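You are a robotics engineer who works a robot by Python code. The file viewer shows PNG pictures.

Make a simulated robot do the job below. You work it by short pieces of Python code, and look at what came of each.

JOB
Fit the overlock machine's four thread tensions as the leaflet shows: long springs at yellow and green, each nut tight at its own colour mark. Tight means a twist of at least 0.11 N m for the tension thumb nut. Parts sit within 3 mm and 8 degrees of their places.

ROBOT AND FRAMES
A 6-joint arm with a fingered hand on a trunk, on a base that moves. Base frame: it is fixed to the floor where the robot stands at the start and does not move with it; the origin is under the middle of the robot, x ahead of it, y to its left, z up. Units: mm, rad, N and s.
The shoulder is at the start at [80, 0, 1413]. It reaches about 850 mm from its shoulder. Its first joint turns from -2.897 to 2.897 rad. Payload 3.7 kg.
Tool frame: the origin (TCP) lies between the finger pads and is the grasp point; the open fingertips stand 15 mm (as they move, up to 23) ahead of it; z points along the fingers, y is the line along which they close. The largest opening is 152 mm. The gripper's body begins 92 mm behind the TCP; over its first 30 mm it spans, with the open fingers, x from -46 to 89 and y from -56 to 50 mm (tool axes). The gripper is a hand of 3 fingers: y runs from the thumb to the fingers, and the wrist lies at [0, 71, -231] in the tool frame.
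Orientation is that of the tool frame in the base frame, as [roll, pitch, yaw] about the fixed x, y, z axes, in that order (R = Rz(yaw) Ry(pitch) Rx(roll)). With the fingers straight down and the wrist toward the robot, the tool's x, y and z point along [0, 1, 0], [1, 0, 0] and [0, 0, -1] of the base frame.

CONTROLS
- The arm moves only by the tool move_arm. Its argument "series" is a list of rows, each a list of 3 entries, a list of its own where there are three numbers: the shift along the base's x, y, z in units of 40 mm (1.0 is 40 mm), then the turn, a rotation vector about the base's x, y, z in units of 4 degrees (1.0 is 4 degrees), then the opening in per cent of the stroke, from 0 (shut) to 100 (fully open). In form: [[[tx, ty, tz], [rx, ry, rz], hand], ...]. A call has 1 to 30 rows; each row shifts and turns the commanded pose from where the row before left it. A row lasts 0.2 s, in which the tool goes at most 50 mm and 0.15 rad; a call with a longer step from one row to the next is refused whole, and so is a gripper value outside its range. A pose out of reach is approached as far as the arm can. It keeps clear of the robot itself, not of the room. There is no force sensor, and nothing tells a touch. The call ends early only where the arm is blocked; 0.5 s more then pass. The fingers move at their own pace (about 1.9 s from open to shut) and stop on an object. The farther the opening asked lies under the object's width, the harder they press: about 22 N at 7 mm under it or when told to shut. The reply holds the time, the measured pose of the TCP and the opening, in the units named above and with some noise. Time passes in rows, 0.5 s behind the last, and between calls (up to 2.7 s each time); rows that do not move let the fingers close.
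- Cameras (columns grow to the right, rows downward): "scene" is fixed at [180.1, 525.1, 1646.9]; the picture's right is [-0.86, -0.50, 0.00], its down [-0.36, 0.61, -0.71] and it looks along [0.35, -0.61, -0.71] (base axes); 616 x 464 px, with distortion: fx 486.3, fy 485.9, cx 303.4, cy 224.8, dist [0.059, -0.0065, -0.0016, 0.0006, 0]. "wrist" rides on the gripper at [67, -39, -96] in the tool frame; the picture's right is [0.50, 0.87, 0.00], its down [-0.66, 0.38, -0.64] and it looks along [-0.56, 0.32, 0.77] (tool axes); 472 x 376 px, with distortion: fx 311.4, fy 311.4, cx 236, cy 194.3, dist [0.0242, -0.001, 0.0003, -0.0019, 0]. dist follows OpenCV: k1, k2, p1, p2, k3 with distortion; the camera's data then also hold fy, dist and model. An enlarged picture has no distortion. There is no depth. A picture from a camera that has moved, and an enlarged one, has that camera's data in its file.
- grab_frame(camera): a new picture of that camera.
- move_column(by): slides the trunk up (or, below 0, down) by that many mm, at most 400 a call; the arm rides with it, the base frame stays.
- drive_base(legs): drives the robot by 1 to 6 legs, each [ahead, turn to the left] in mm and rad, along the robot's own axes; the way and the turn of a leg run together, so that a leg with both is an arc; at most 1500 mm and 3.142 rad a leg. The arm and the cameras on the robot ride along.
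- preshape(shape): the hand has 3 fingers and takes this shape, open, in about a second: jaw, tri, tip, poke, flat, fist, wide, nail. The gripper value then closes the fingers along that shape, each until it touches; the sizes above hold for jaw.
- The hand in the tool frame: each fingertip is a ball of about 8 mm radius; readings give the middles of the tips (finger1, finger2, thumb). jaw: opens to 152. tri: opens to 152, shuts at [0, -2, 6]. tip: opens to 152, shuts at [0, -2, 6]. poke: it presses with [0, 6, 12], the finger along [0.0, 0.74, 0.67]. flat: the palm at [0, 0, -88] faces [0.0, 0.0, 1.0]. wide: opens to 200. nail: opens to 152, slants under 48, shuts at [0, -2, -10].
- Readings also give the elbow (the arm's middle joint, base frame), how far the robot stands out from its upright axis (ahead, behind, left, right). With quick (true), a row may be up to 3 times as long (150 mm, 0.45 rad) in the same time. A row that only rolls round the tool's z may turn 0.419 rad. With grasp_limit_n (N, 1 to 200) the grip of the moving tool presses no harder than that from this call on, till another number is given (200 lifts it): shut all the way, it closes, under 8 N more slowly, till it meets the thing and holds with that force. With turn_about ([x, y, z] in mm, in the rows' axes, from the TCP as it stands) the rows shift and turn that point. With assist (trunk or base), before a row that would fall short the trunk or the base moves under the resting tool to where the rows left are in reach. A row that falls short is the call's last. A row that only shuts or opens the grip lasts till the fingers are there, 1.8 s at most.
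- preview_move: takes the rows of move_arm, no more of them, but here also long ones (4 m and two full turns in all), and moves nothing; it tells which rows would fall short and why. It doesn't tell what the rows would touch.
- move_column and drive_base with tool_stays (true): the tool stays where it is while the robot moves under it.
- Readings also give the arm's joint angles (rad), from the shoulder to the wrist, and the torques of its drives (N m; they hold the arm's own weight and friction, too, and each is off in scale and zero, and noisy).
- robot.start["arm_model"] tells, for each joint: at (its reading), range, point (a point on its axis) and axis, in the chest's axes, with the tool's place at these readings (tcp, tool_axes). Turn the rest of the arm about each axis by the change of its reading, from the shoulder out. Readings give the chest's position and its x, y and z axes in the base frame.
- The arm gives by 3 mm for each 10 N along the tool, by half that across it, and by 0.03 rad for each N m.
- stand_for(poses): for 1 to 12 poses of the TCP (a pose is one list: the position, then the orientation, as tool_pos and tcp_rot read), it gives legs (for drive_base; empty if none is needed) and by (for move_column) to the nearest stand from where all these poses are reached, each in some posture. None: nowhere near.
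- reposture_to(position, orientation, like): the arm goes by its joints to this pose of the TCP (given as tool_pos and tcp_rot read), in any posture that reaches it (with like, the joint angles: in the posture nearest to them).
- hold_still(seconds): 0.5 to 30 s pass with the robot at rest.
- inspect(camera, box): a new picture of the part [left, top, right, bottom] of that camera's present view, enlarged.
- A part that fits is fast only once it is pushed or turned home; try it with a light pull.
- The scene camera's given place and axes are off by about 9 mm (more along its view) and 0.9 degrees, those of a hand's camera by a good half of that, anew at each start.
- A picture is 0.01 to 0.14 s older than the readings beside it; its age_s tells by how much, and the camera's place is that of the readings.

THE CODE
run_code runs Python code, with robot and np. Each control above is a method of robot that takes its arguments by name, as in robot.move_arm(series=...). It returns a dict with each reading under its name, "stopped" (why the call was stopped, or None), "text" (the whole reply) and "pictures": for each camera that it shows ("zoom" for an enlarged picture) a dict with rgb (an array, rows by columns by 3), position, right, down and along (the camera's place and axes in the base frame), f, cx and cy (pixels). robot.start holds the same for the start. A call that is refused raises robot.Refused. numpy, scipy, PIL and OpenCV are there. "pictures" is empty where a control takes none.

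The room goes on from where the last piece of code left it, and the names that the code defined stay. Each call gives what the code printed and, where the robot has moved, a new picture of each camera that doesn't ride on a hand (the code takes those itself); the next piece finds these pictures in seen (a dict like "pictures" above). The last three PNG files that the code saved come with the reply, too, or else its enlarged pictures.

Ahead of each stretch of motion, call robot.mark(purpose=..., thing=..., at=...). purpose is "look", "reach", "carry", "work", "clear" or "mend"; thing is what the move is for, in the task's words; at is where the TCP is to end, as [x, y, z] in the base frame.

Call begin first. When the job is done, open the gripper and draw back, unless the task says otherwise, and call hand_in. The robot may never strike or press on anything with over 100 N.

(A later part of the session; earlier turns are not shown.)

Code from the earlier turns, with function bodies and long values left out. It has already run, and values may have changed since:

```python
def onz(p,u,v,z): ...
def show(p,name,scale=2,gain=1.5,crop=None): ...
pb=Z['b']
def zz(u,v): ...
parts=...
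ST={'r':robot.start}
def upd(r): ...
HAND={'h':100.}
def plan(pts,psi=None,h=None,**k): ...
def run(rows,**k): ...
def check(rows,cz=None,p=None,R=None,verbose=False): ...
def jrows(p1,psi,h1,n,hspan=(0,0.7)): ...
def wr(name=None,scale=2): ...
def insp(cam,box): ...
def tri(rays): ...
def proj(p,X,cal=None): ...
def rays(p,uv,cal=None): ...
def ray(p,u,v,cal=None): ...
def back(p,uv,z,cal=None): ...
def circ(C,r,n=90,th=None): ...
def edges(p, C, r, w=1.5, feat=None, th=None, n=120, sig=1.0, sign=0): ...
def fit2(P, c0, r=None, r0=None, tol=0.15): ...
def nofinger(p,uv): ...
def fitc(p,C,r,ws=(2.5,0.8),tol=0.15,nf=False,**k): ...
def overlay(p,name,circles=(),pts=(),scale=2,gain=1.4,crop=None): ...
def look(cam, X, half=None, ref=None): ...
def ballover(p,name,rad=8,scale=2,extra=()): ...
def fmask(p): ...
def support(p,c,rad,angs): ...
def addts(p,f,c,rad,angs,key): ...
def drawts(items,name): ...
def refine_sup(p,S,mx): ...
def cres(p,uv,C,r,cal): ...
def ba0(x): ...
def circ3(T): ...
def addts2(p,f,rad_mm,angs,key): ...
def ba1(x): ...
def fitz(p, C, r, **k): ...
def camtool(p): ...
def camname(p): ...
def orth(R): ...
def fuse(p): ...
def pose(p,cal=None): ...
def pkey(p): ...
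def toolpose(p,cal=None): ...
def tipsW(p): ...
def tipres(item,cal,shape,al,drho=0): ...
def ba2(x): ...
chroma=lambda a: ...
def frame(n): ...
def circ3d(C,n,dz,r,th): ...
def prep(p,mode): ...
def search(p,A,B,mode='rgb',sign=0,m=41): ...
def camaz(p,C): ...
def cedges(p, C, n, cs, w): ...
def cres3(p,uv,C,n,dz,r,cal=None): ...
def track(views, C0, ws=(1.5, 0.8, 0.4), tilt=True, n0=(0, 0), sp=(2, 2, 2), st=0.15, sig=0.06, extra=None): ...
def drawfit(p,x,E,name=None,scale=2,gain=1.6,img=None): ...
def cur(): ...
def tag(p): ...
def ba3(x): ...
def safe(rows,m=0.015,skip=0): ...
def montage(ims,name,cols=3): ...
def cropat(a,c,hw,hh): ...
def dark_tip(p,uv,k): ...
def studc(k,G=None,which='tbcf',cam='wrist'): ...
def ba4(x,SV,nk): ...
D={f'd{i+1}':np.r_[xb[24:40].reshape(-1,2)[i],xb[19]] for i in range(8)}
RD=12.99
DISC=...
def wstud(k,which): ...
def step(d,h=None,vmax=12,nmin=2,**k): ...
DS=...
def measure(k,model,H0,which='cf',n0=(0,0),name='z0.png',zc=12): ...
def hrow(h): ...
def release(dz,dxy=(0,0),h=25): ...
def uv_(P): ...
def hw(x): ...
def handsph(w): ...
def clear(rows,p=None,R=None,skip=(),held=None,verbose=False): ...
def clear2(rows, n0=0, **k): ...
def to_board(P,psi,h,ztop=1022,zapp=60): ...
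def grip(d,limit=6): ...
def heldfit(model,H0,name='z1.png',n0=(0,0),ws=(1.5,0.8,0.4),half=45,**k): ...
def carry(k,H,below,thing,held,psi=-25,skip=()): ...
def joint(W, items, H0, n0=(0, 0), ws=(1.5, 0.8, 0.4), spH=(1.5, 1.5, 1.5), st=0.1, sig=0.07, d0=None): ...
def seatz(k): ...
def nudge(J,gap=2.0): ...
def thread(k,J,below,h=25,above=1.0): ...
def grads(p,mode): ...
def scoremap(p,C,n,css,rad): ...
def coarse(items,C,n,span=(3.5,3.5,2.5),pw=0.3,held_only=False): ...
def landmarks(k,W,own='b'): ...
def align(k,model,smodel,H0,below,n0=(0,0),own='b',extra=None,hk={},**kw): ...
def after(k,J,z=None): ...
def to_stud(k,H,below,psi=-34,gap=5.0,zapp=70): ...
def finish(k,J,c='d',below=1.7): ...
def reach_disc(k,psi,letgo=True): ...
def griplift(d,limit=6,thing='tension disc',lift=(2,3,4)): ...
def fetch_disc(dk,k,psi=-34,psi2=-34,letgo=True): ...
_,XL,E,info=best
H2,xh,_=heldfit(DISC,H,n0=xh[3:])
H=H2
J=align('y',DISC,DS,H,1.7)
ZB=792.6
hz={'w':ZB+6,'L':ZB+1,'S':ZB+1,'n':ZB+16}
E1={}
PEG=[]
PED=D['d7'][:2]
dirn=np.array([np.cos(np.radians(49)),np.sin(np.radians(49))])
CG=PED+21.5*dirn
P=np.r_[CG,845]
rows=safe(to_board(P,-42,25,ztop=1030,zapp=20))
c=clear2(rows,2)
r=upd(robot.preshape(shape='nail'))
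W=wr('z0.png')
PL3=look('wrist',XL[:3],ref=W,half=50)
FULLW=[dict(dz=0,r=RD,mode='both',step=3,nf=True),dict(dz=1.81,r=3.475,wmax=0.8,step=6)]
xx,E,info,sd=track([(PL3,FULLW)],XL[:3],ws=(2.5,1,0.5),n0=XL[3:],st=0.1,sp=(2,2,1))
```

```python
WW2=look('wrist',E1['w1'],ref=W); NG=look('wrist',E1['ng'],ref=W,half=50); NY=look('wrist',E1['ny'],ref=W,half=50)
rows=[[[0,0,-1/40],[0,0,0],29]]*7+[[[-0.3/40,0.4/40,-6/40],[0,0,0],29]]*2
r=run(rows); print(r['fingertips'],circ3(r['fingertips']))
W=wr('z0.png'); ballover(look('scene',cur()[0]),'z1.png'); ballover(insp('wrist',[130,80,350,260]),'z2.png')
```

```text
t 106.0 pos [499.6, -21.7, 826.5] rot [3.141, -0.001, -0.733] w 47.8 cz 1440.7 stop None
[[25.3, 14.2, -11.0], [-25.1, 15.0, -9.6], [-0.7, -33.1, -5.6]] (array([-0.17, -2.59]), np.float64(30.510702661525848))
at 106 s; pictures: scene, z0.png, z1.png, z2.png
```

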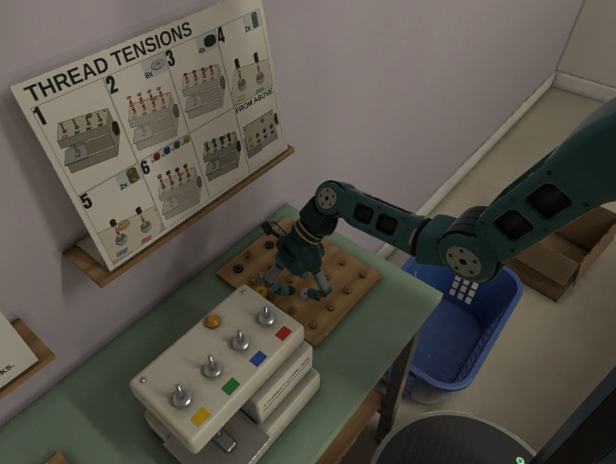

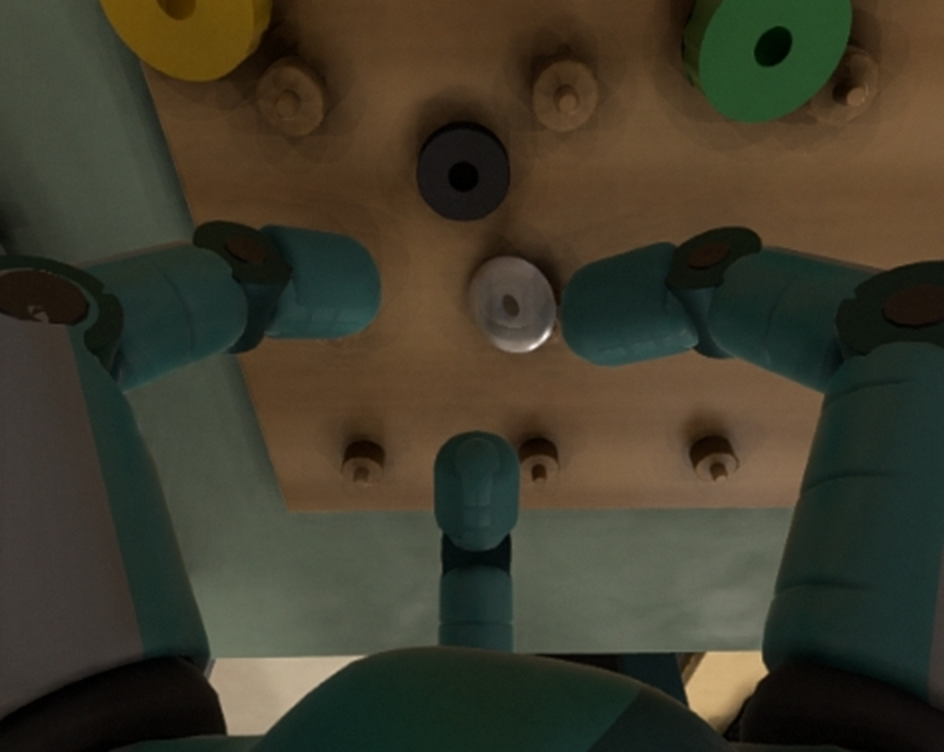

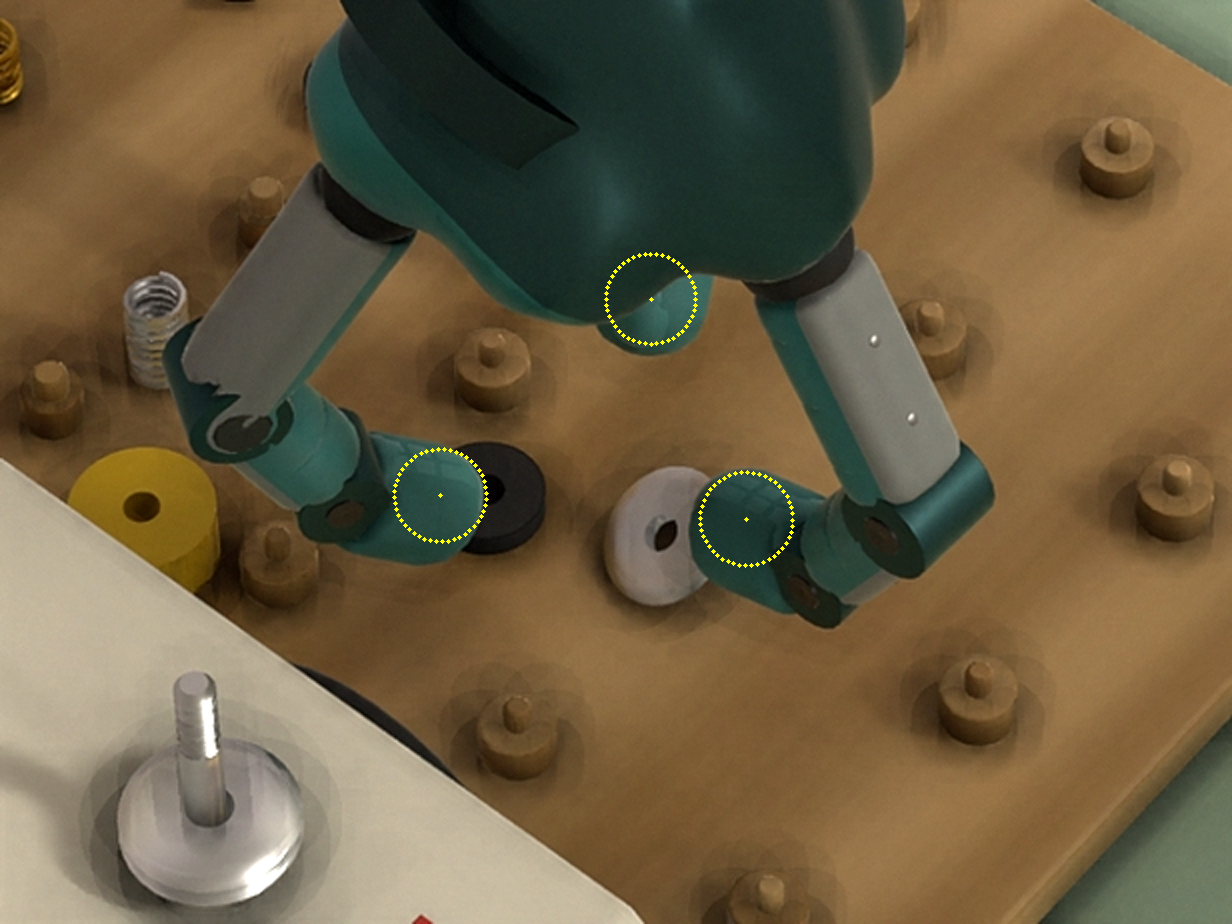

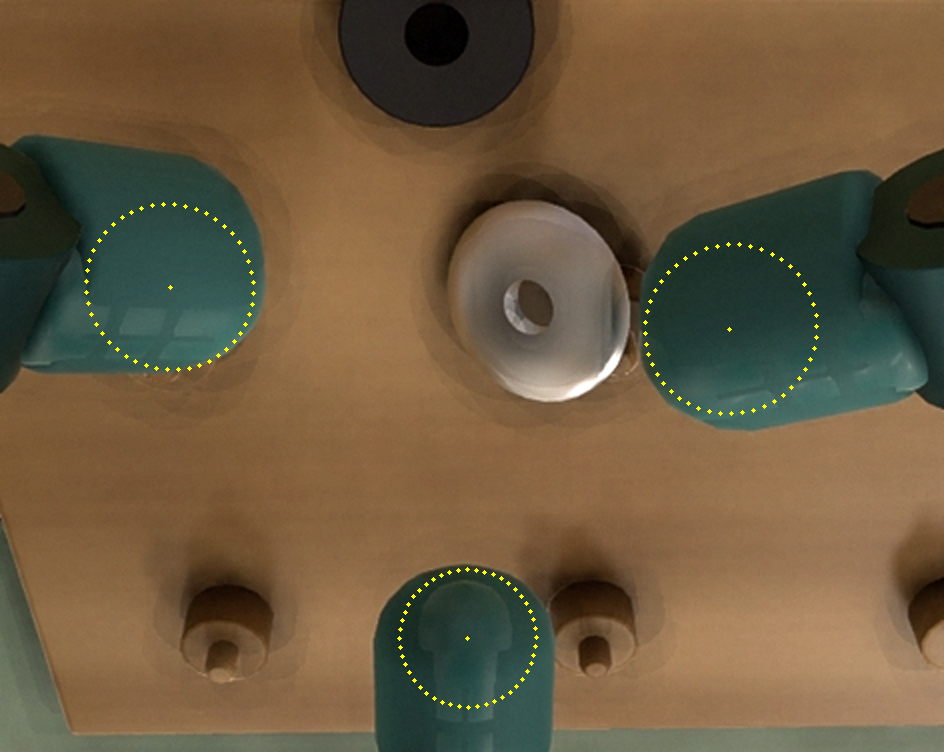

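```python
p0=cur()[0]; print(p0)
r=run(step([CG[0]-p0[0],CG[1]-p0[1],811-p0[2]],vmax=7)); print(r['fingertips'],circ3(r['fingertips']),r['joint torques'])
W=wr(); ballover(look('scene',cur()[0]),'z1.png'); ballover(insp('wrist',[130,80,350,260]),'z2.png')
q=look('wrist',tipsW(W)[1],ref=W); show(q,'z0.png',gain=2.5)
```

```text
[499.59 -22.46 826.74]
t 107.2 pos [500.7, -20.5, 810.0] rot [-3.141, -0.003, -0.733] w 43.2 cz 1440.7 stop None
[[26.8, 15.1, -10.0], [-26.3, 14.9, -9.5], [-0.1, -30.7, -8.9]] (array([ 0.31, -0.14]), np.float64(30.563323962215403)) [0.42, 11.14, 1.95, 5.48, 0.57, 0.17, 0.0]
at 107 s; pictures: scene, z1.png, z2.png, z0.png
```

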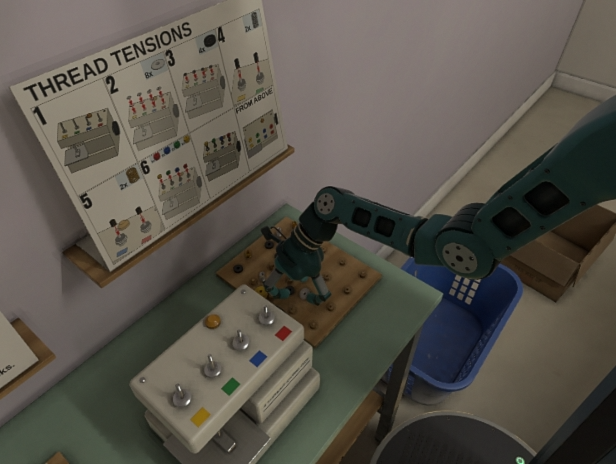

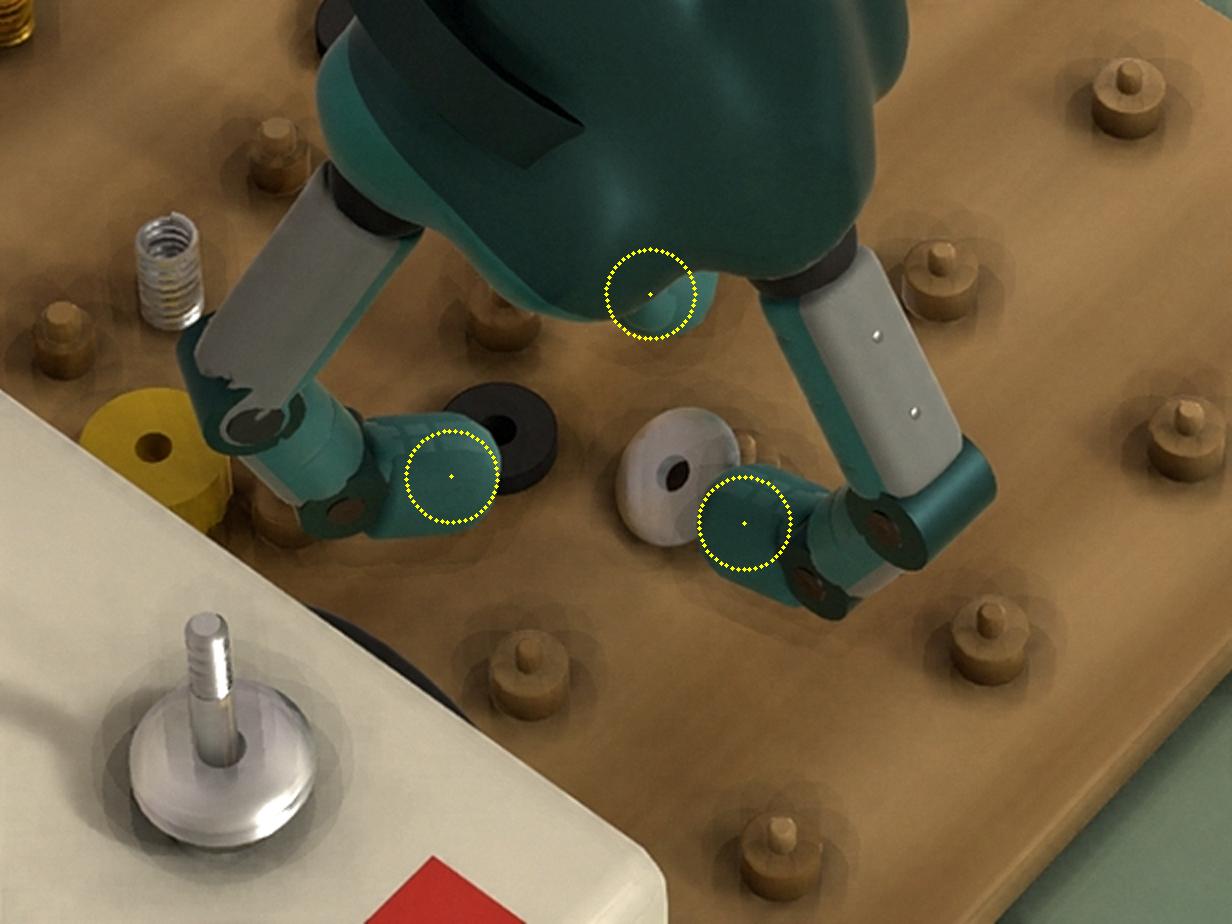

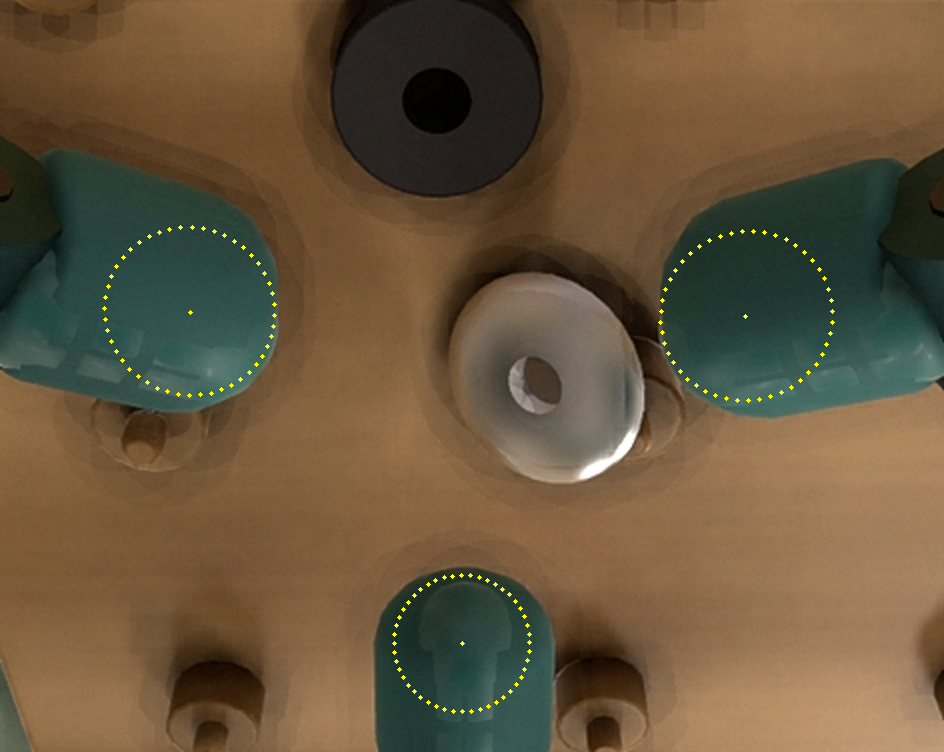

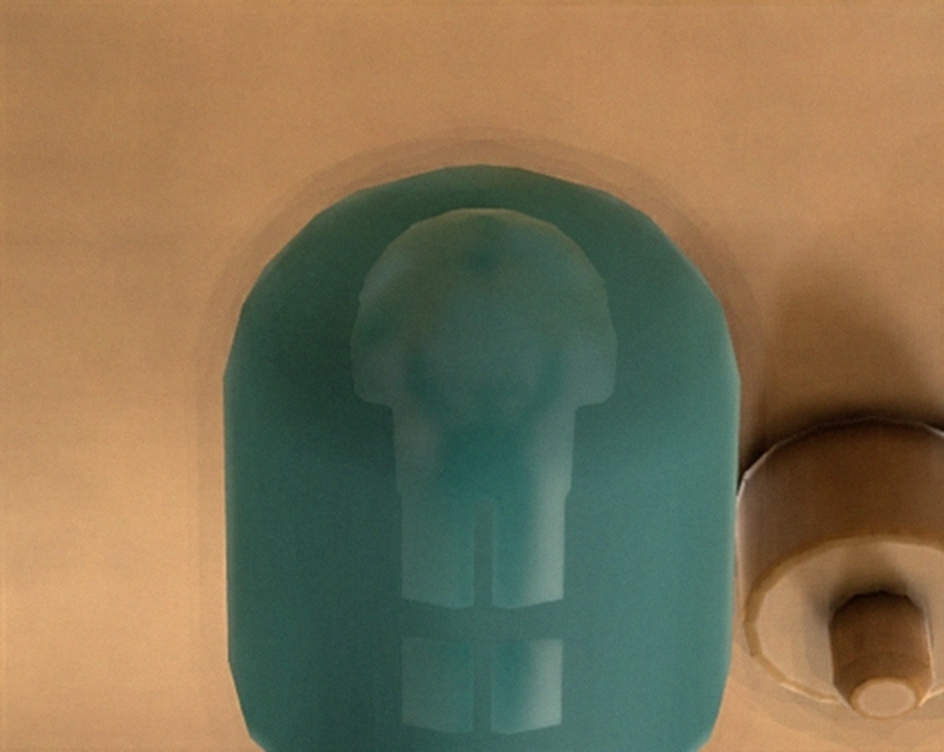

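```python
def hand_vs(model,C,n0=(0,0),half=50,ws=(2.5,1,0.5),name='z1.png',**k):
    W=wr(); t,Rt=toolpose(W); p=look('wrist',C,ref=W,half=half)
    xx,E,info,sd=track([(p,model)],C,ws=ws,n0=n0,**k); drawfit(p,xx,E,name,scale=1.5,gain=2)
    print(' rel. to TCP',xx[:3]-t,'tilt',np.degrees(np.arctan(np.hypot(*xx[3:]))).round(1),np.degrees(np.arctan2(xx[4],xx[3])).round(),info); return xx[:3]-t,xx
XL=np.r_[494.3,-29.9,800.3,0.38,0.565]
rel,xx=hand_vs(FULLW,XL[:3],XL[3:],st=0.05)
tcp=XL[:3]-rel; print('TCP in the board frame',tcp)
r=run(step([CG[0]-tcp[0],CG[1]-tcp[1],793.6-tcp[2]],vmax=5)); print(r['fingertips'],r['joint torques'])
rel,xx=hand_vs(FULLW,XL[:3],XL[3:],st=0.05); print('TCP in the board frame',XL[:3]-rel)
ballover(look('scene',cur()[0]),'z2.png')
```

```text
rel. to TCP [-7.8  -7.71 -9.77] tilt 34.1 56.0 [(120, 112), (58, 56)]
TCP in the board frame [502.1  -22.19 810.07]
t 108.7 pos [500.3, -22.4, 794.6] rot [-3.141, -0.003, -0.733] w 43.2 cz 1440.7 stop None
[[26.8, 15.1, -10.0], [-26.3, 14.9, -9.5], [-0.1, -30.7, -8.9]] [0.4, 11.0, 1.69, 5.59, 0.52, 0.06, 0.03]
 rel. to TCP [-6.46 -7.35  7.2 ] tilt 34.0 55.0 [(114, 107), (60, 54)]
TCP in the board frame [500.76 -22.55 793.1 ]
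at 109 s; pictures: scene, z1.png, z2.png
```

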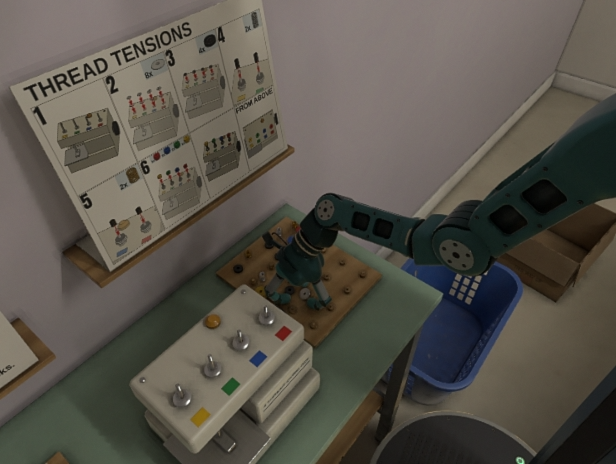

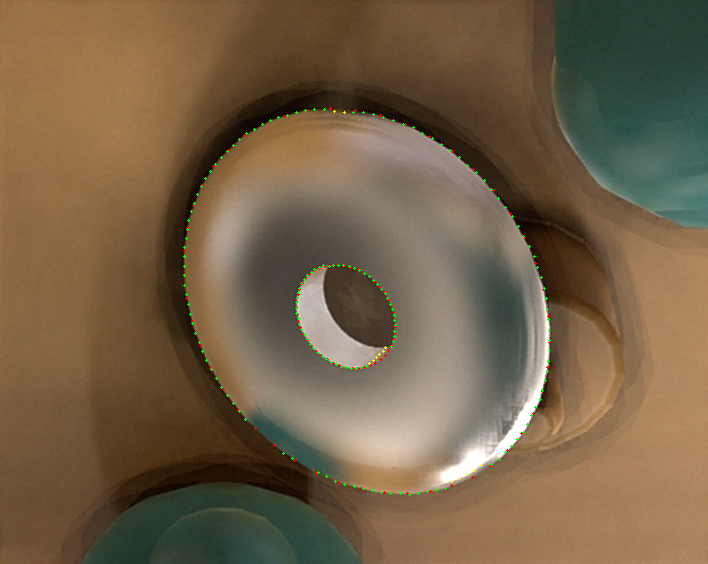

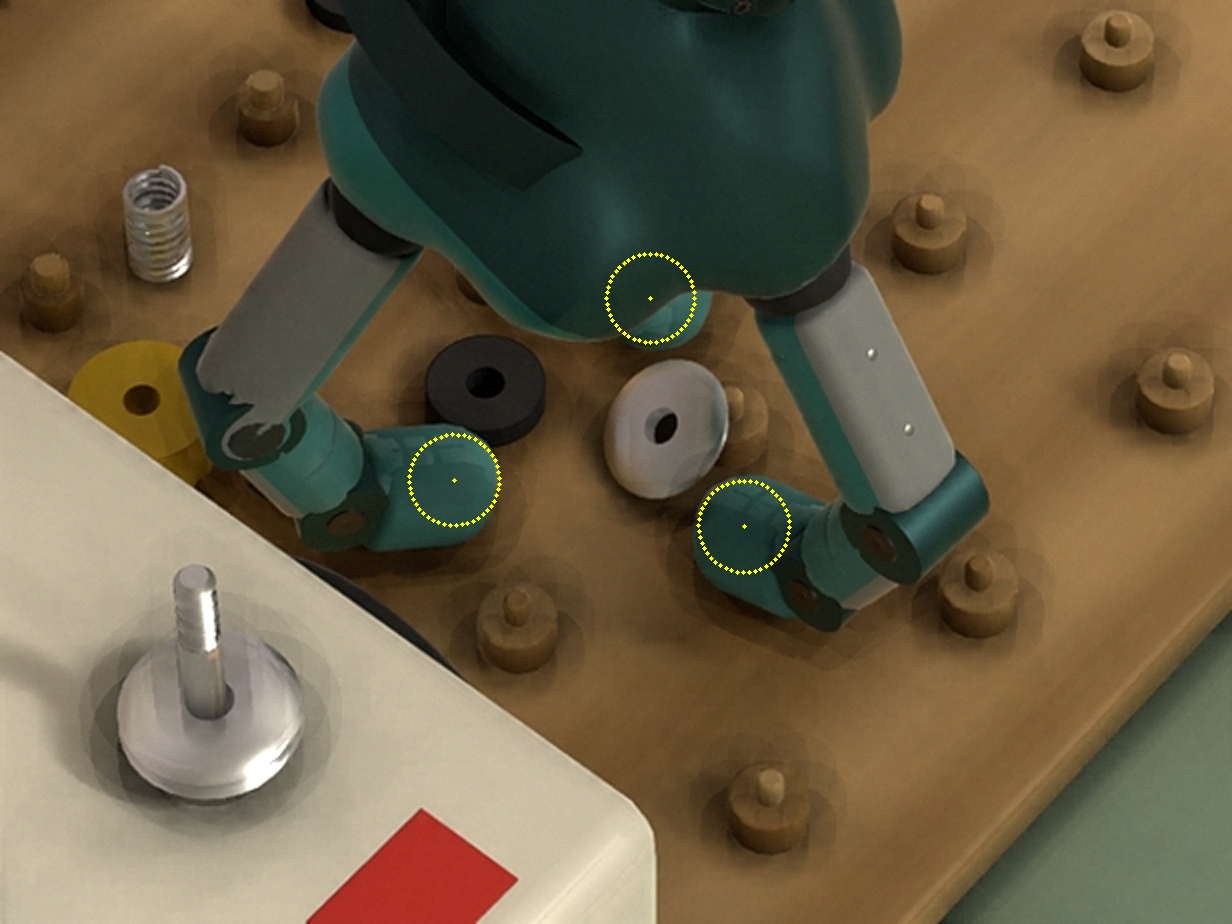

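```python
r=run(step([0,0,-2.5],nmin=1)); print(r['fingertips'],r['joint torques'])
rel,xx=hand_vs(FULLW,XL[:3],XL[3:],st=0.05); print('TCP in the board frame',XL[:3]-rel)
```

```text
t 109.3 pos [500.1, -21.6, 792.9] rot [-3.141, -0.003, -0.733] w 43.2 cz 1440.7 stop None
[[26.8, 15.1, -10.0], [-26.3, 14.9, -9.5], [-0.1, -30.7, -8.9]] [0.6, 11.34, 1.43, 4.83, 0.58, 0.2, -0.01]
 rel. to TCP [-6.42 -7.33  9.44] tilt 34.1 55.0 [(111, 104), (60, 53)]
TCP in the board frame [500.72 -22.57 790.86]
at 109 s; pictures: scene, z1.png
```

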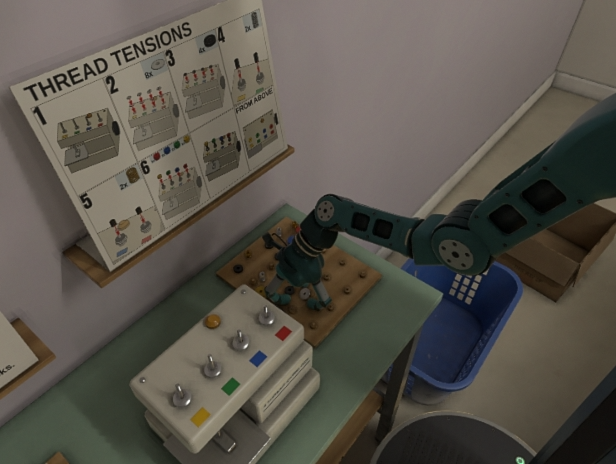

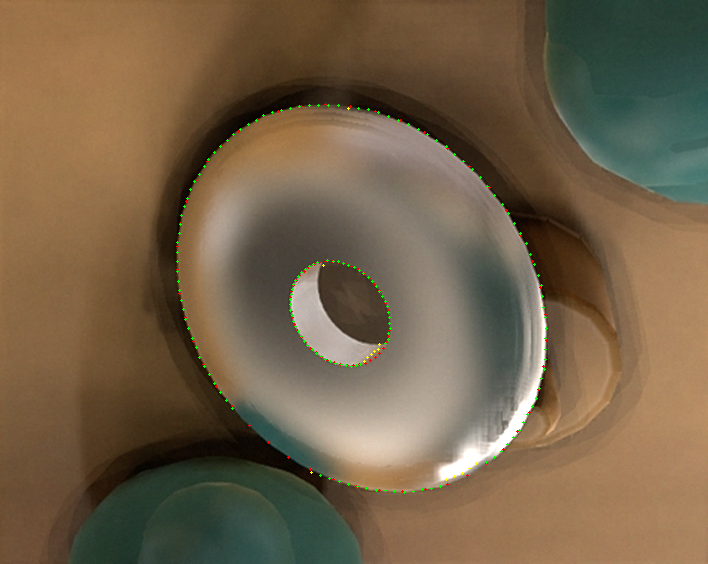

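```python
r=run(step([0,0,-1.0],nmin=1)+hrow(29)+hrow(0)*2,grasp_limit_n=5); print(r['fingertips'],circ3(r['fingertips']),r['joint torques'])
W=wr(); show(insp('wrist',[160,100,320,228]),'z0.png',gain=2); show(look('scene',cur()[0]),'z1.png',gain=1.8)
```

```text
t 110.7 pos [499.9, -21.2, 789.9] rot [-3.141, -0.003, -0.733] w 27.9 cz 1440.8 stop None
[[20.4, 11.3, -8.5], [-18.8, 10.5, -8.7], [0.4, -22.2, -9.5]] (array([1.02, 0.15]), np.float64(22.358950606277237)) [0.58, 10.21, 1.62, 5.3, 0.35, 0.14, 0.01]
at 111 s; pictures: scene, z0.png, z1.png
```

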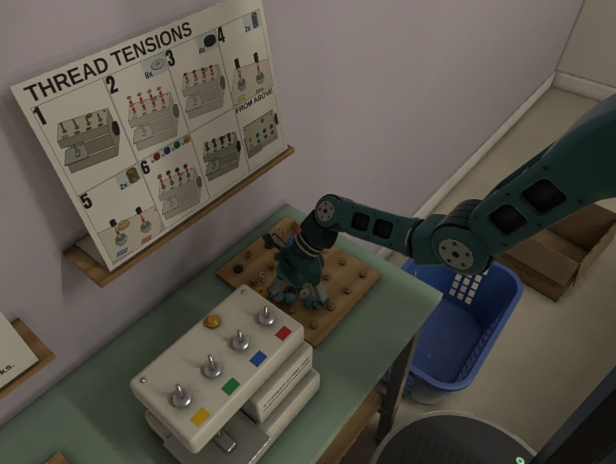

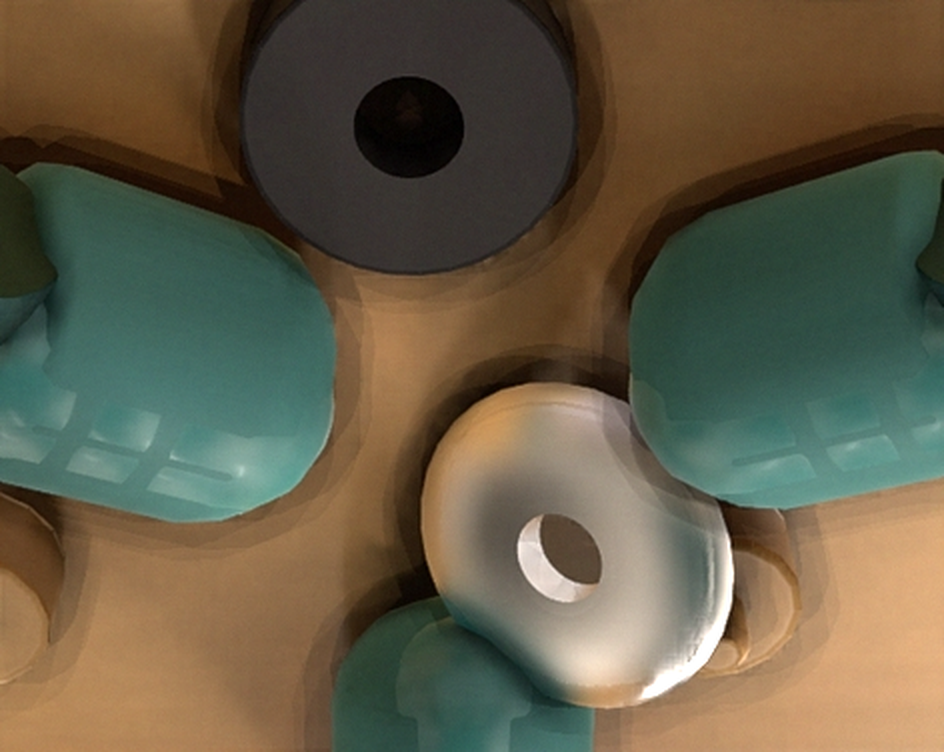

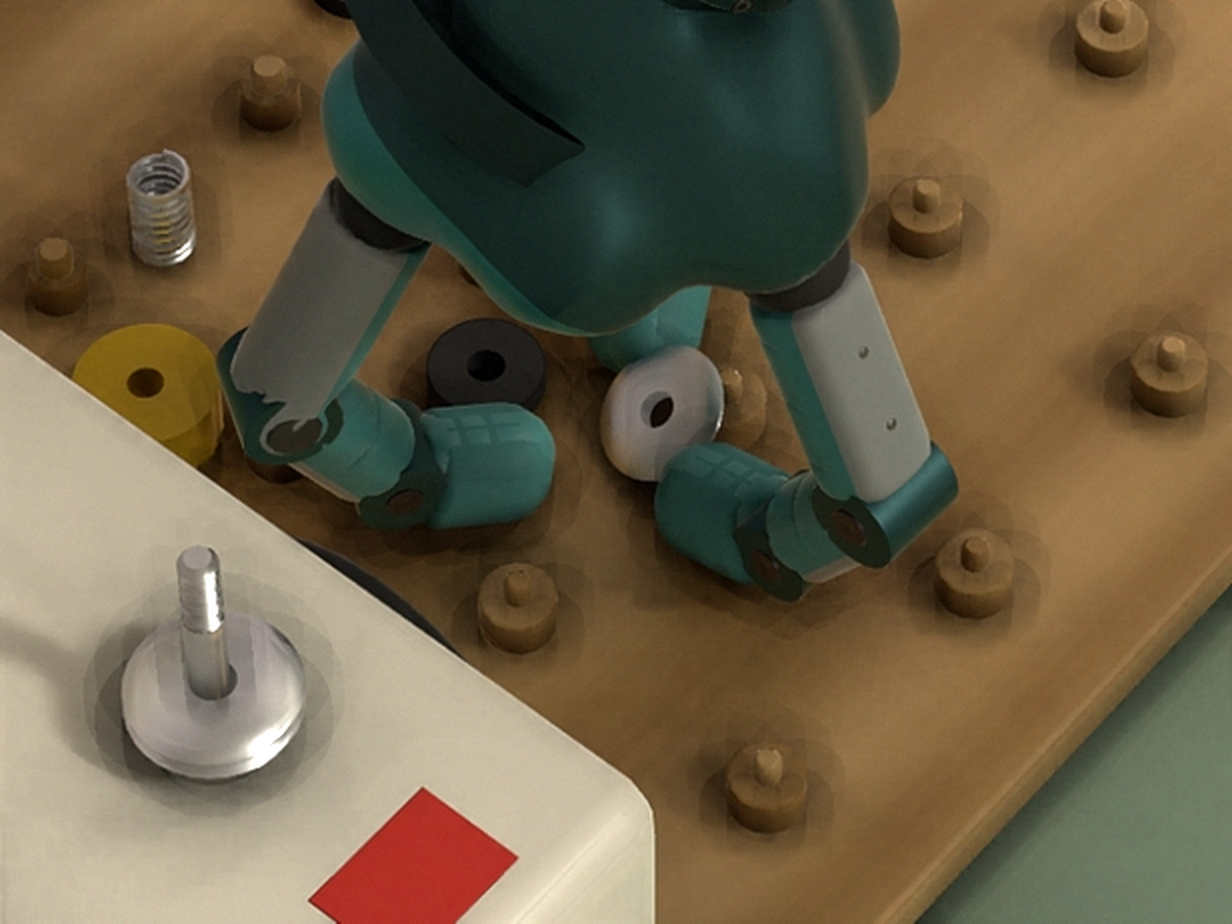

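```python
rel,xx=hand_vs(FULLW,XL[:3]+[0.5,0.5,0],XL[3:],st=0.2,name='z2.png')
r=upd(robot.hold_still(seconds=1.0)); print(r['fingertips'],circ3(r['fingertips']),r['joint torques'])
W=wr(); show(insp('wrist',[160,100,320,228]),'z0.png',gain=2); show(look('scene',cur()[0]),'z1.png',gain=1.8)
rel,xx=hand_vs(FULLW,xx[:3],xx[3:],st=0.2,name='z2.png')
```

```text
rel. to TCP [-5.7  -6.93  9.87] tilt 33.3 53.0 [(87, 77), (59, 53)]
t 111.9 pos [499.9, -21.3, 789.5] rot [-3.141, -0.003, -0.733] w 16.8 cz 1440.7 stop None
[[19.8, 12.1, -9.7], [-18.8, 10.9, -9.7], [-0.7, -9.0, -10.1]] (array([ 0.54, 10.31]), np.float64(19.346202704028226)) [0.56, 11.14, 1.66, 4.88, 0.54, 0.15, 0.05]
 rel. to TCP [-6.09 -7.35 10.95] tilt 34.2 53.0 [(73, 62), (59, 54)]
at 112 s; pictures: scene, z0.png, z1.png, z2.png
```

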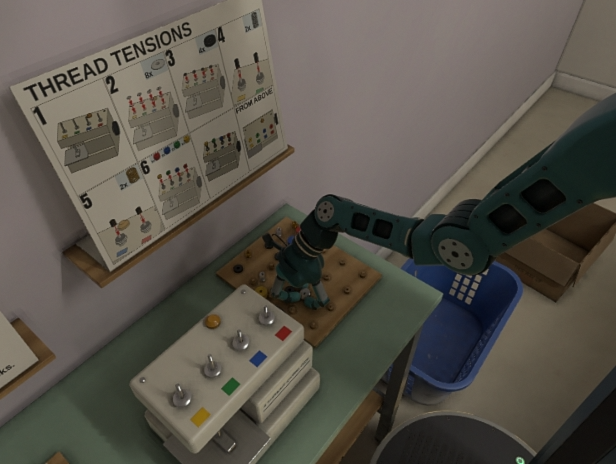

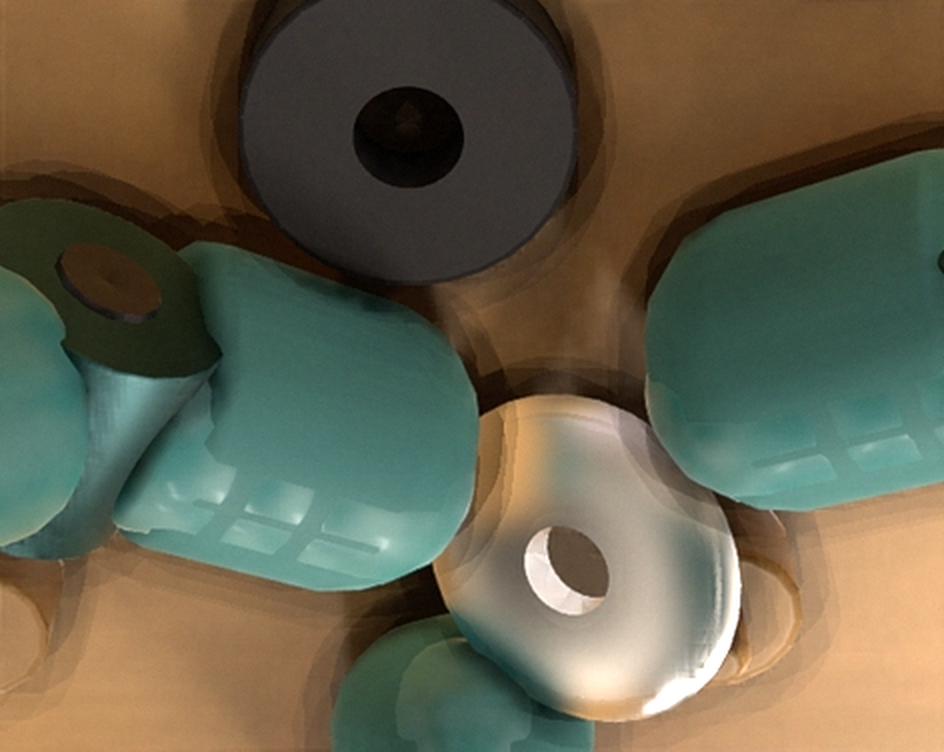

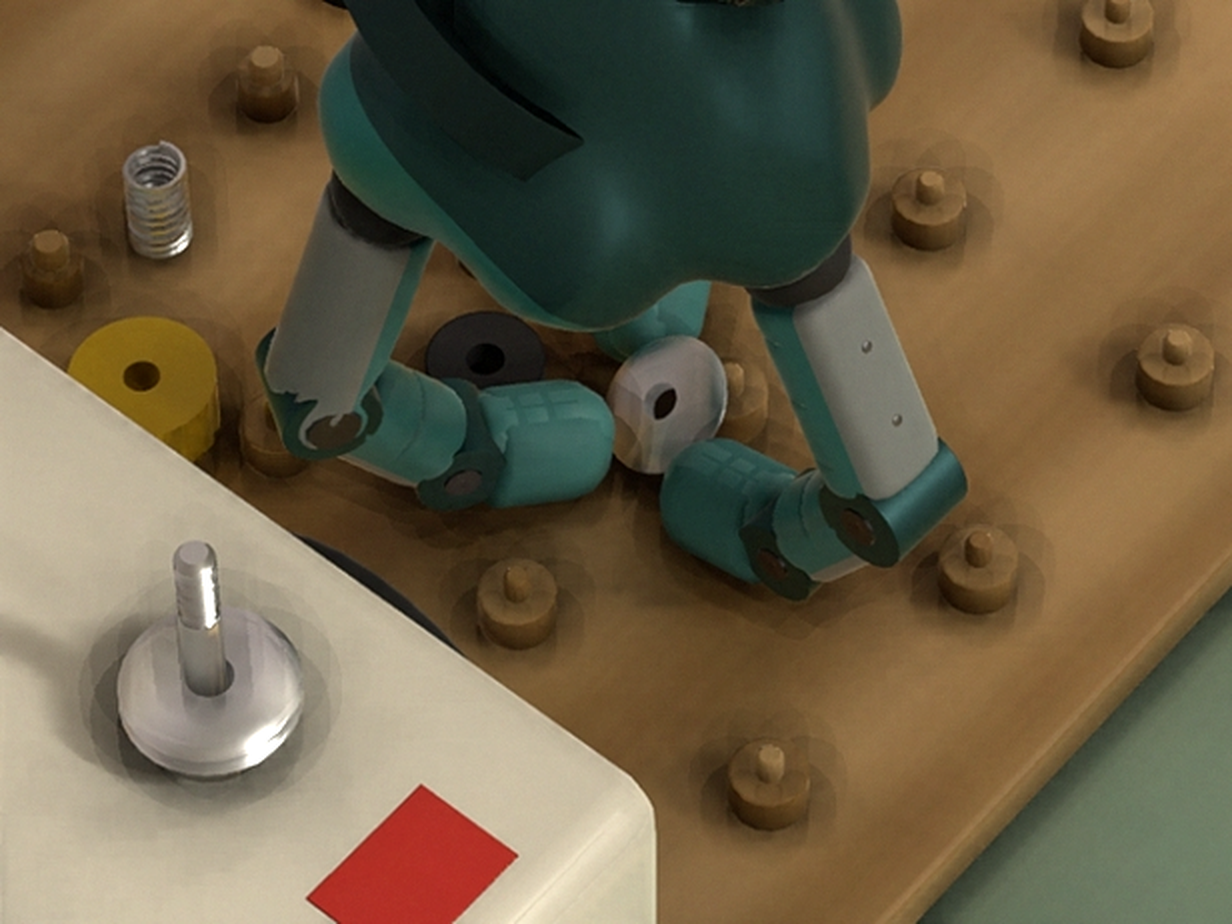

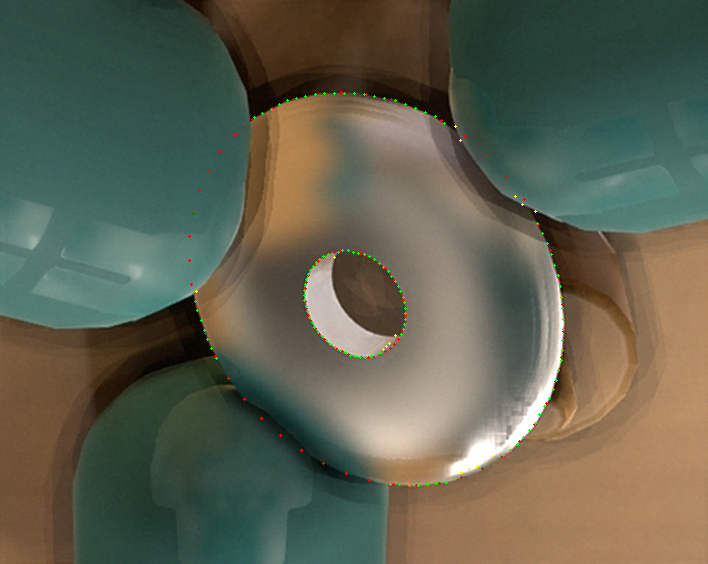

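```python
t,Rt=cur(); HL=Rt.T@rel; print(HL)
robot.mark(purpose='mend',thing='tension disc',at=[500,-21,806])
r=run([[[0,0,z/40],[0,0,0],0] for z in (2,3,4,4,3)]); print(r['fingertips'],r['joint torques'])
H,xh,_=heldfit(FULLW,HL,n0=xx[3:],st=0.2,ws=(2,1,0.5),half=50); print(np.degrees(np.arctan(np.hypot(*xh[3:]))))
show(look('scene',cur()[0]),'z0.png',gain=1.8)
```

```text
[  0.41   9.53 -10.96]
t 113.4 pos [500.1, -21.6, 806.9] rot [-3.141, -0.003, -0.733] w 12.7 cz 1440.7 stop None
[[19.0, 10.8, -9.1], [-18.6, 10.1, -11.6], [0.0, -5.9, -11.2]] [0.46, 10.57, 1.66, 5.59, 0.42, 0.0, 0.07]
 held: tool [  0.48   9.85 -11.58] tilt [30.14 35.28] [(59, 52), (59, 58)]
38.99963935962076
at 113 s; pictures: scene, z1.png, z0.png
```

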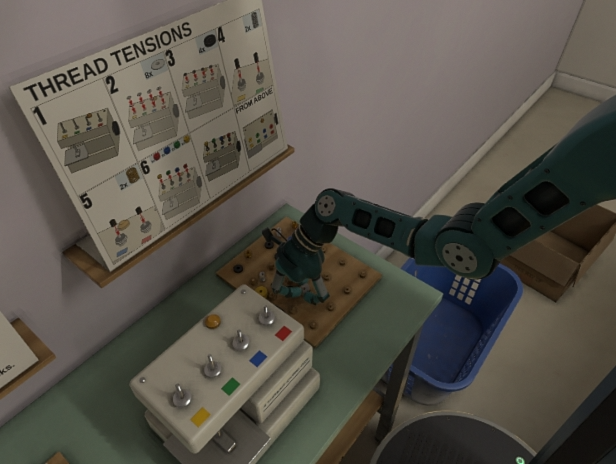

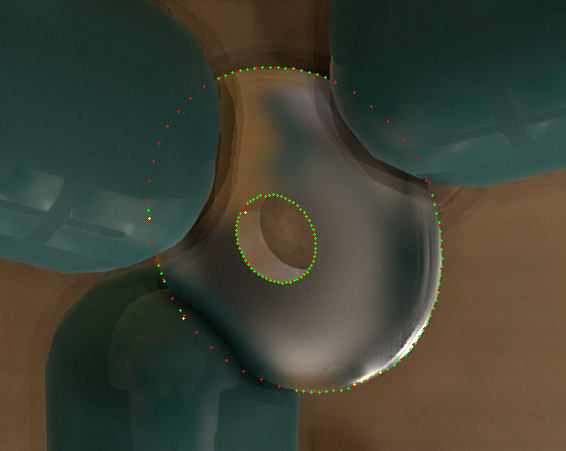

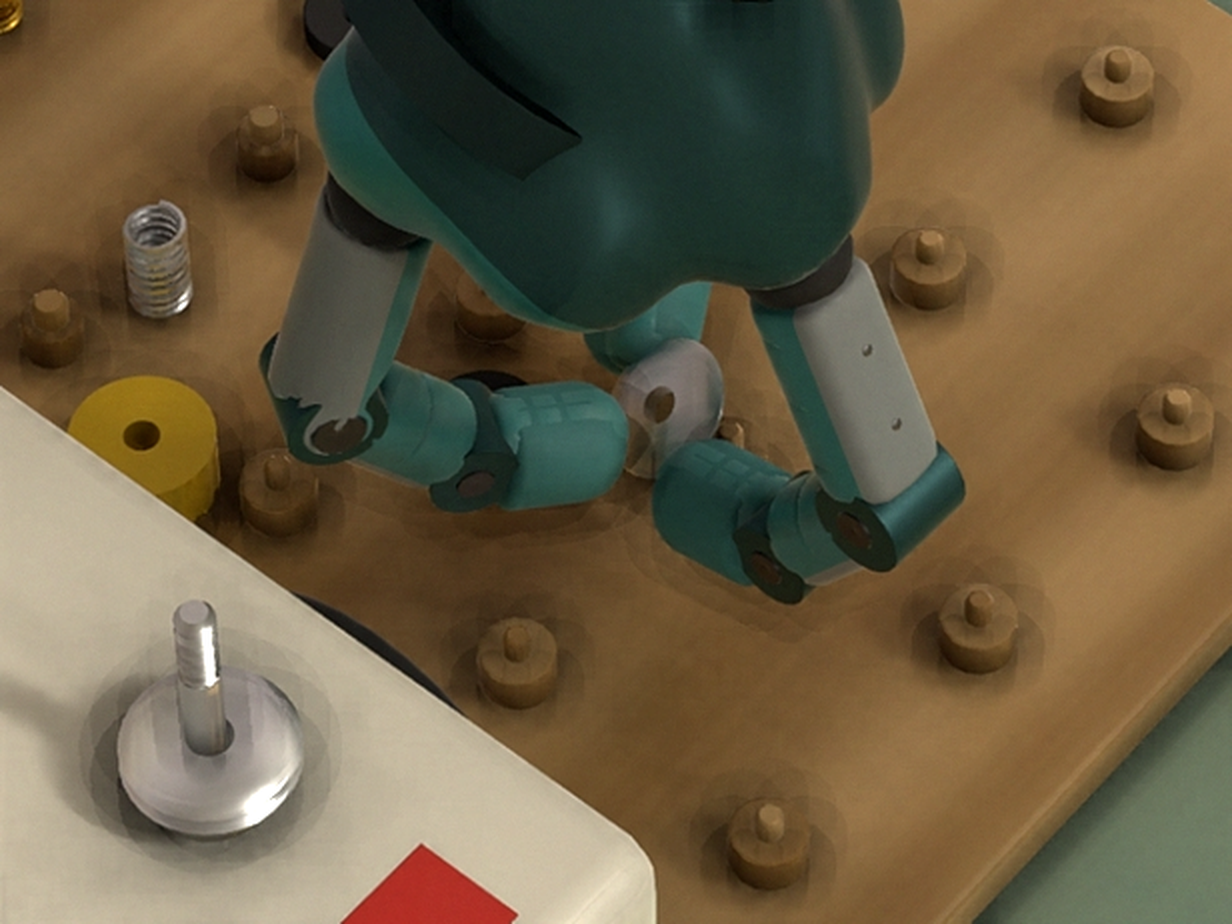

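```python
r=run(hrow(4)+hrow(4)+hrow(7.5)+hrow(7.5)+hrow(11)+hrow(11)); print(r['fingertips'])
H,xh,_=heldfit(FULLW,H,n0=xh[3:],st=0.2,ws=(2,1,0.5),half=50); print(np.degrees(np.arctan(np.hypot(*xh[3:]))))
show(look('scene',cur()[0]),'z0.png',gain=1.8)
```

```text
t 114.9 pos [499.9, -21.6, 806.6] rot [-3.141, -0.003, -0.733] w 16.6 cz 1440.7 stop None
[[21.8, 11.6, -9.4], [-18.5, 10.6, -9.7], [-0.2, -8.8, -11.4]]
 held: tool [  0.41  10.49 -10.79] tilt [33.56 40.06] [(70, 64), (56, 53)]
42.36533163426171
at 116 s; pictures: scene, z1.png, z0.png
```

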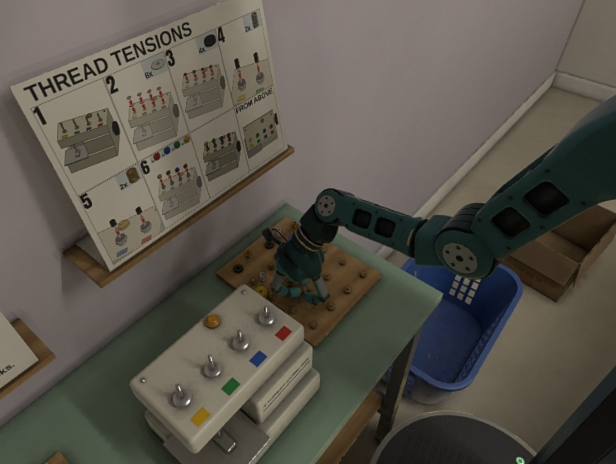

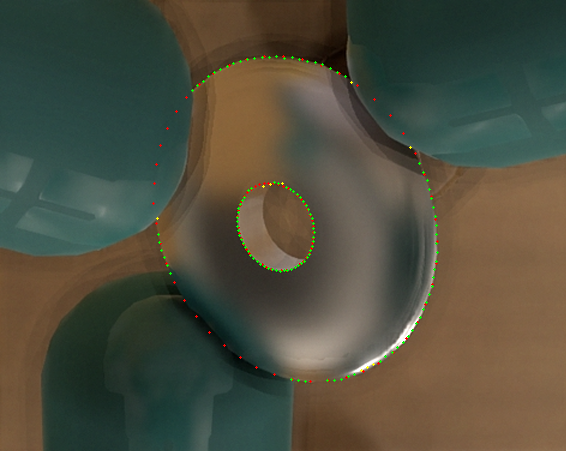

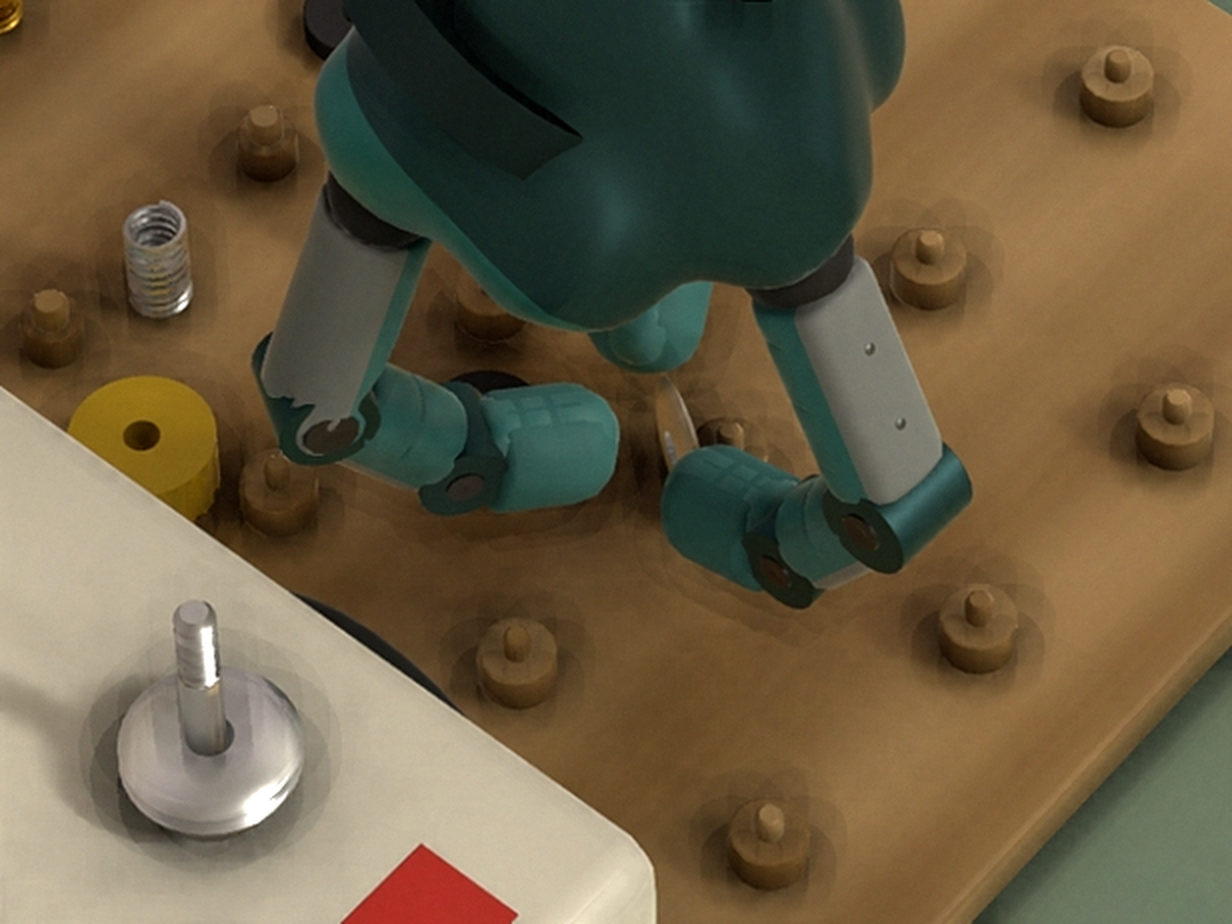

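```python
r=upd(robot.hold_still(seconds=1.5)); print(r['fingertips'])
W=wr('z1.png'); show(look('scene',cur()[0]),'z0.png',gain=1.8)
```

```text
t 117.2 pos [499.8, -21.6, 806.7] rot [3.141, -0.003, -0.733] w 19.4 cz 1440.7 stop None
[[19.5, 10.5, -8.9], [-18.8, 9.8, -7.8], [0.3, -15.6, -9.5]]
at 117 s; pictures: scene, z1.png, z0.png
```

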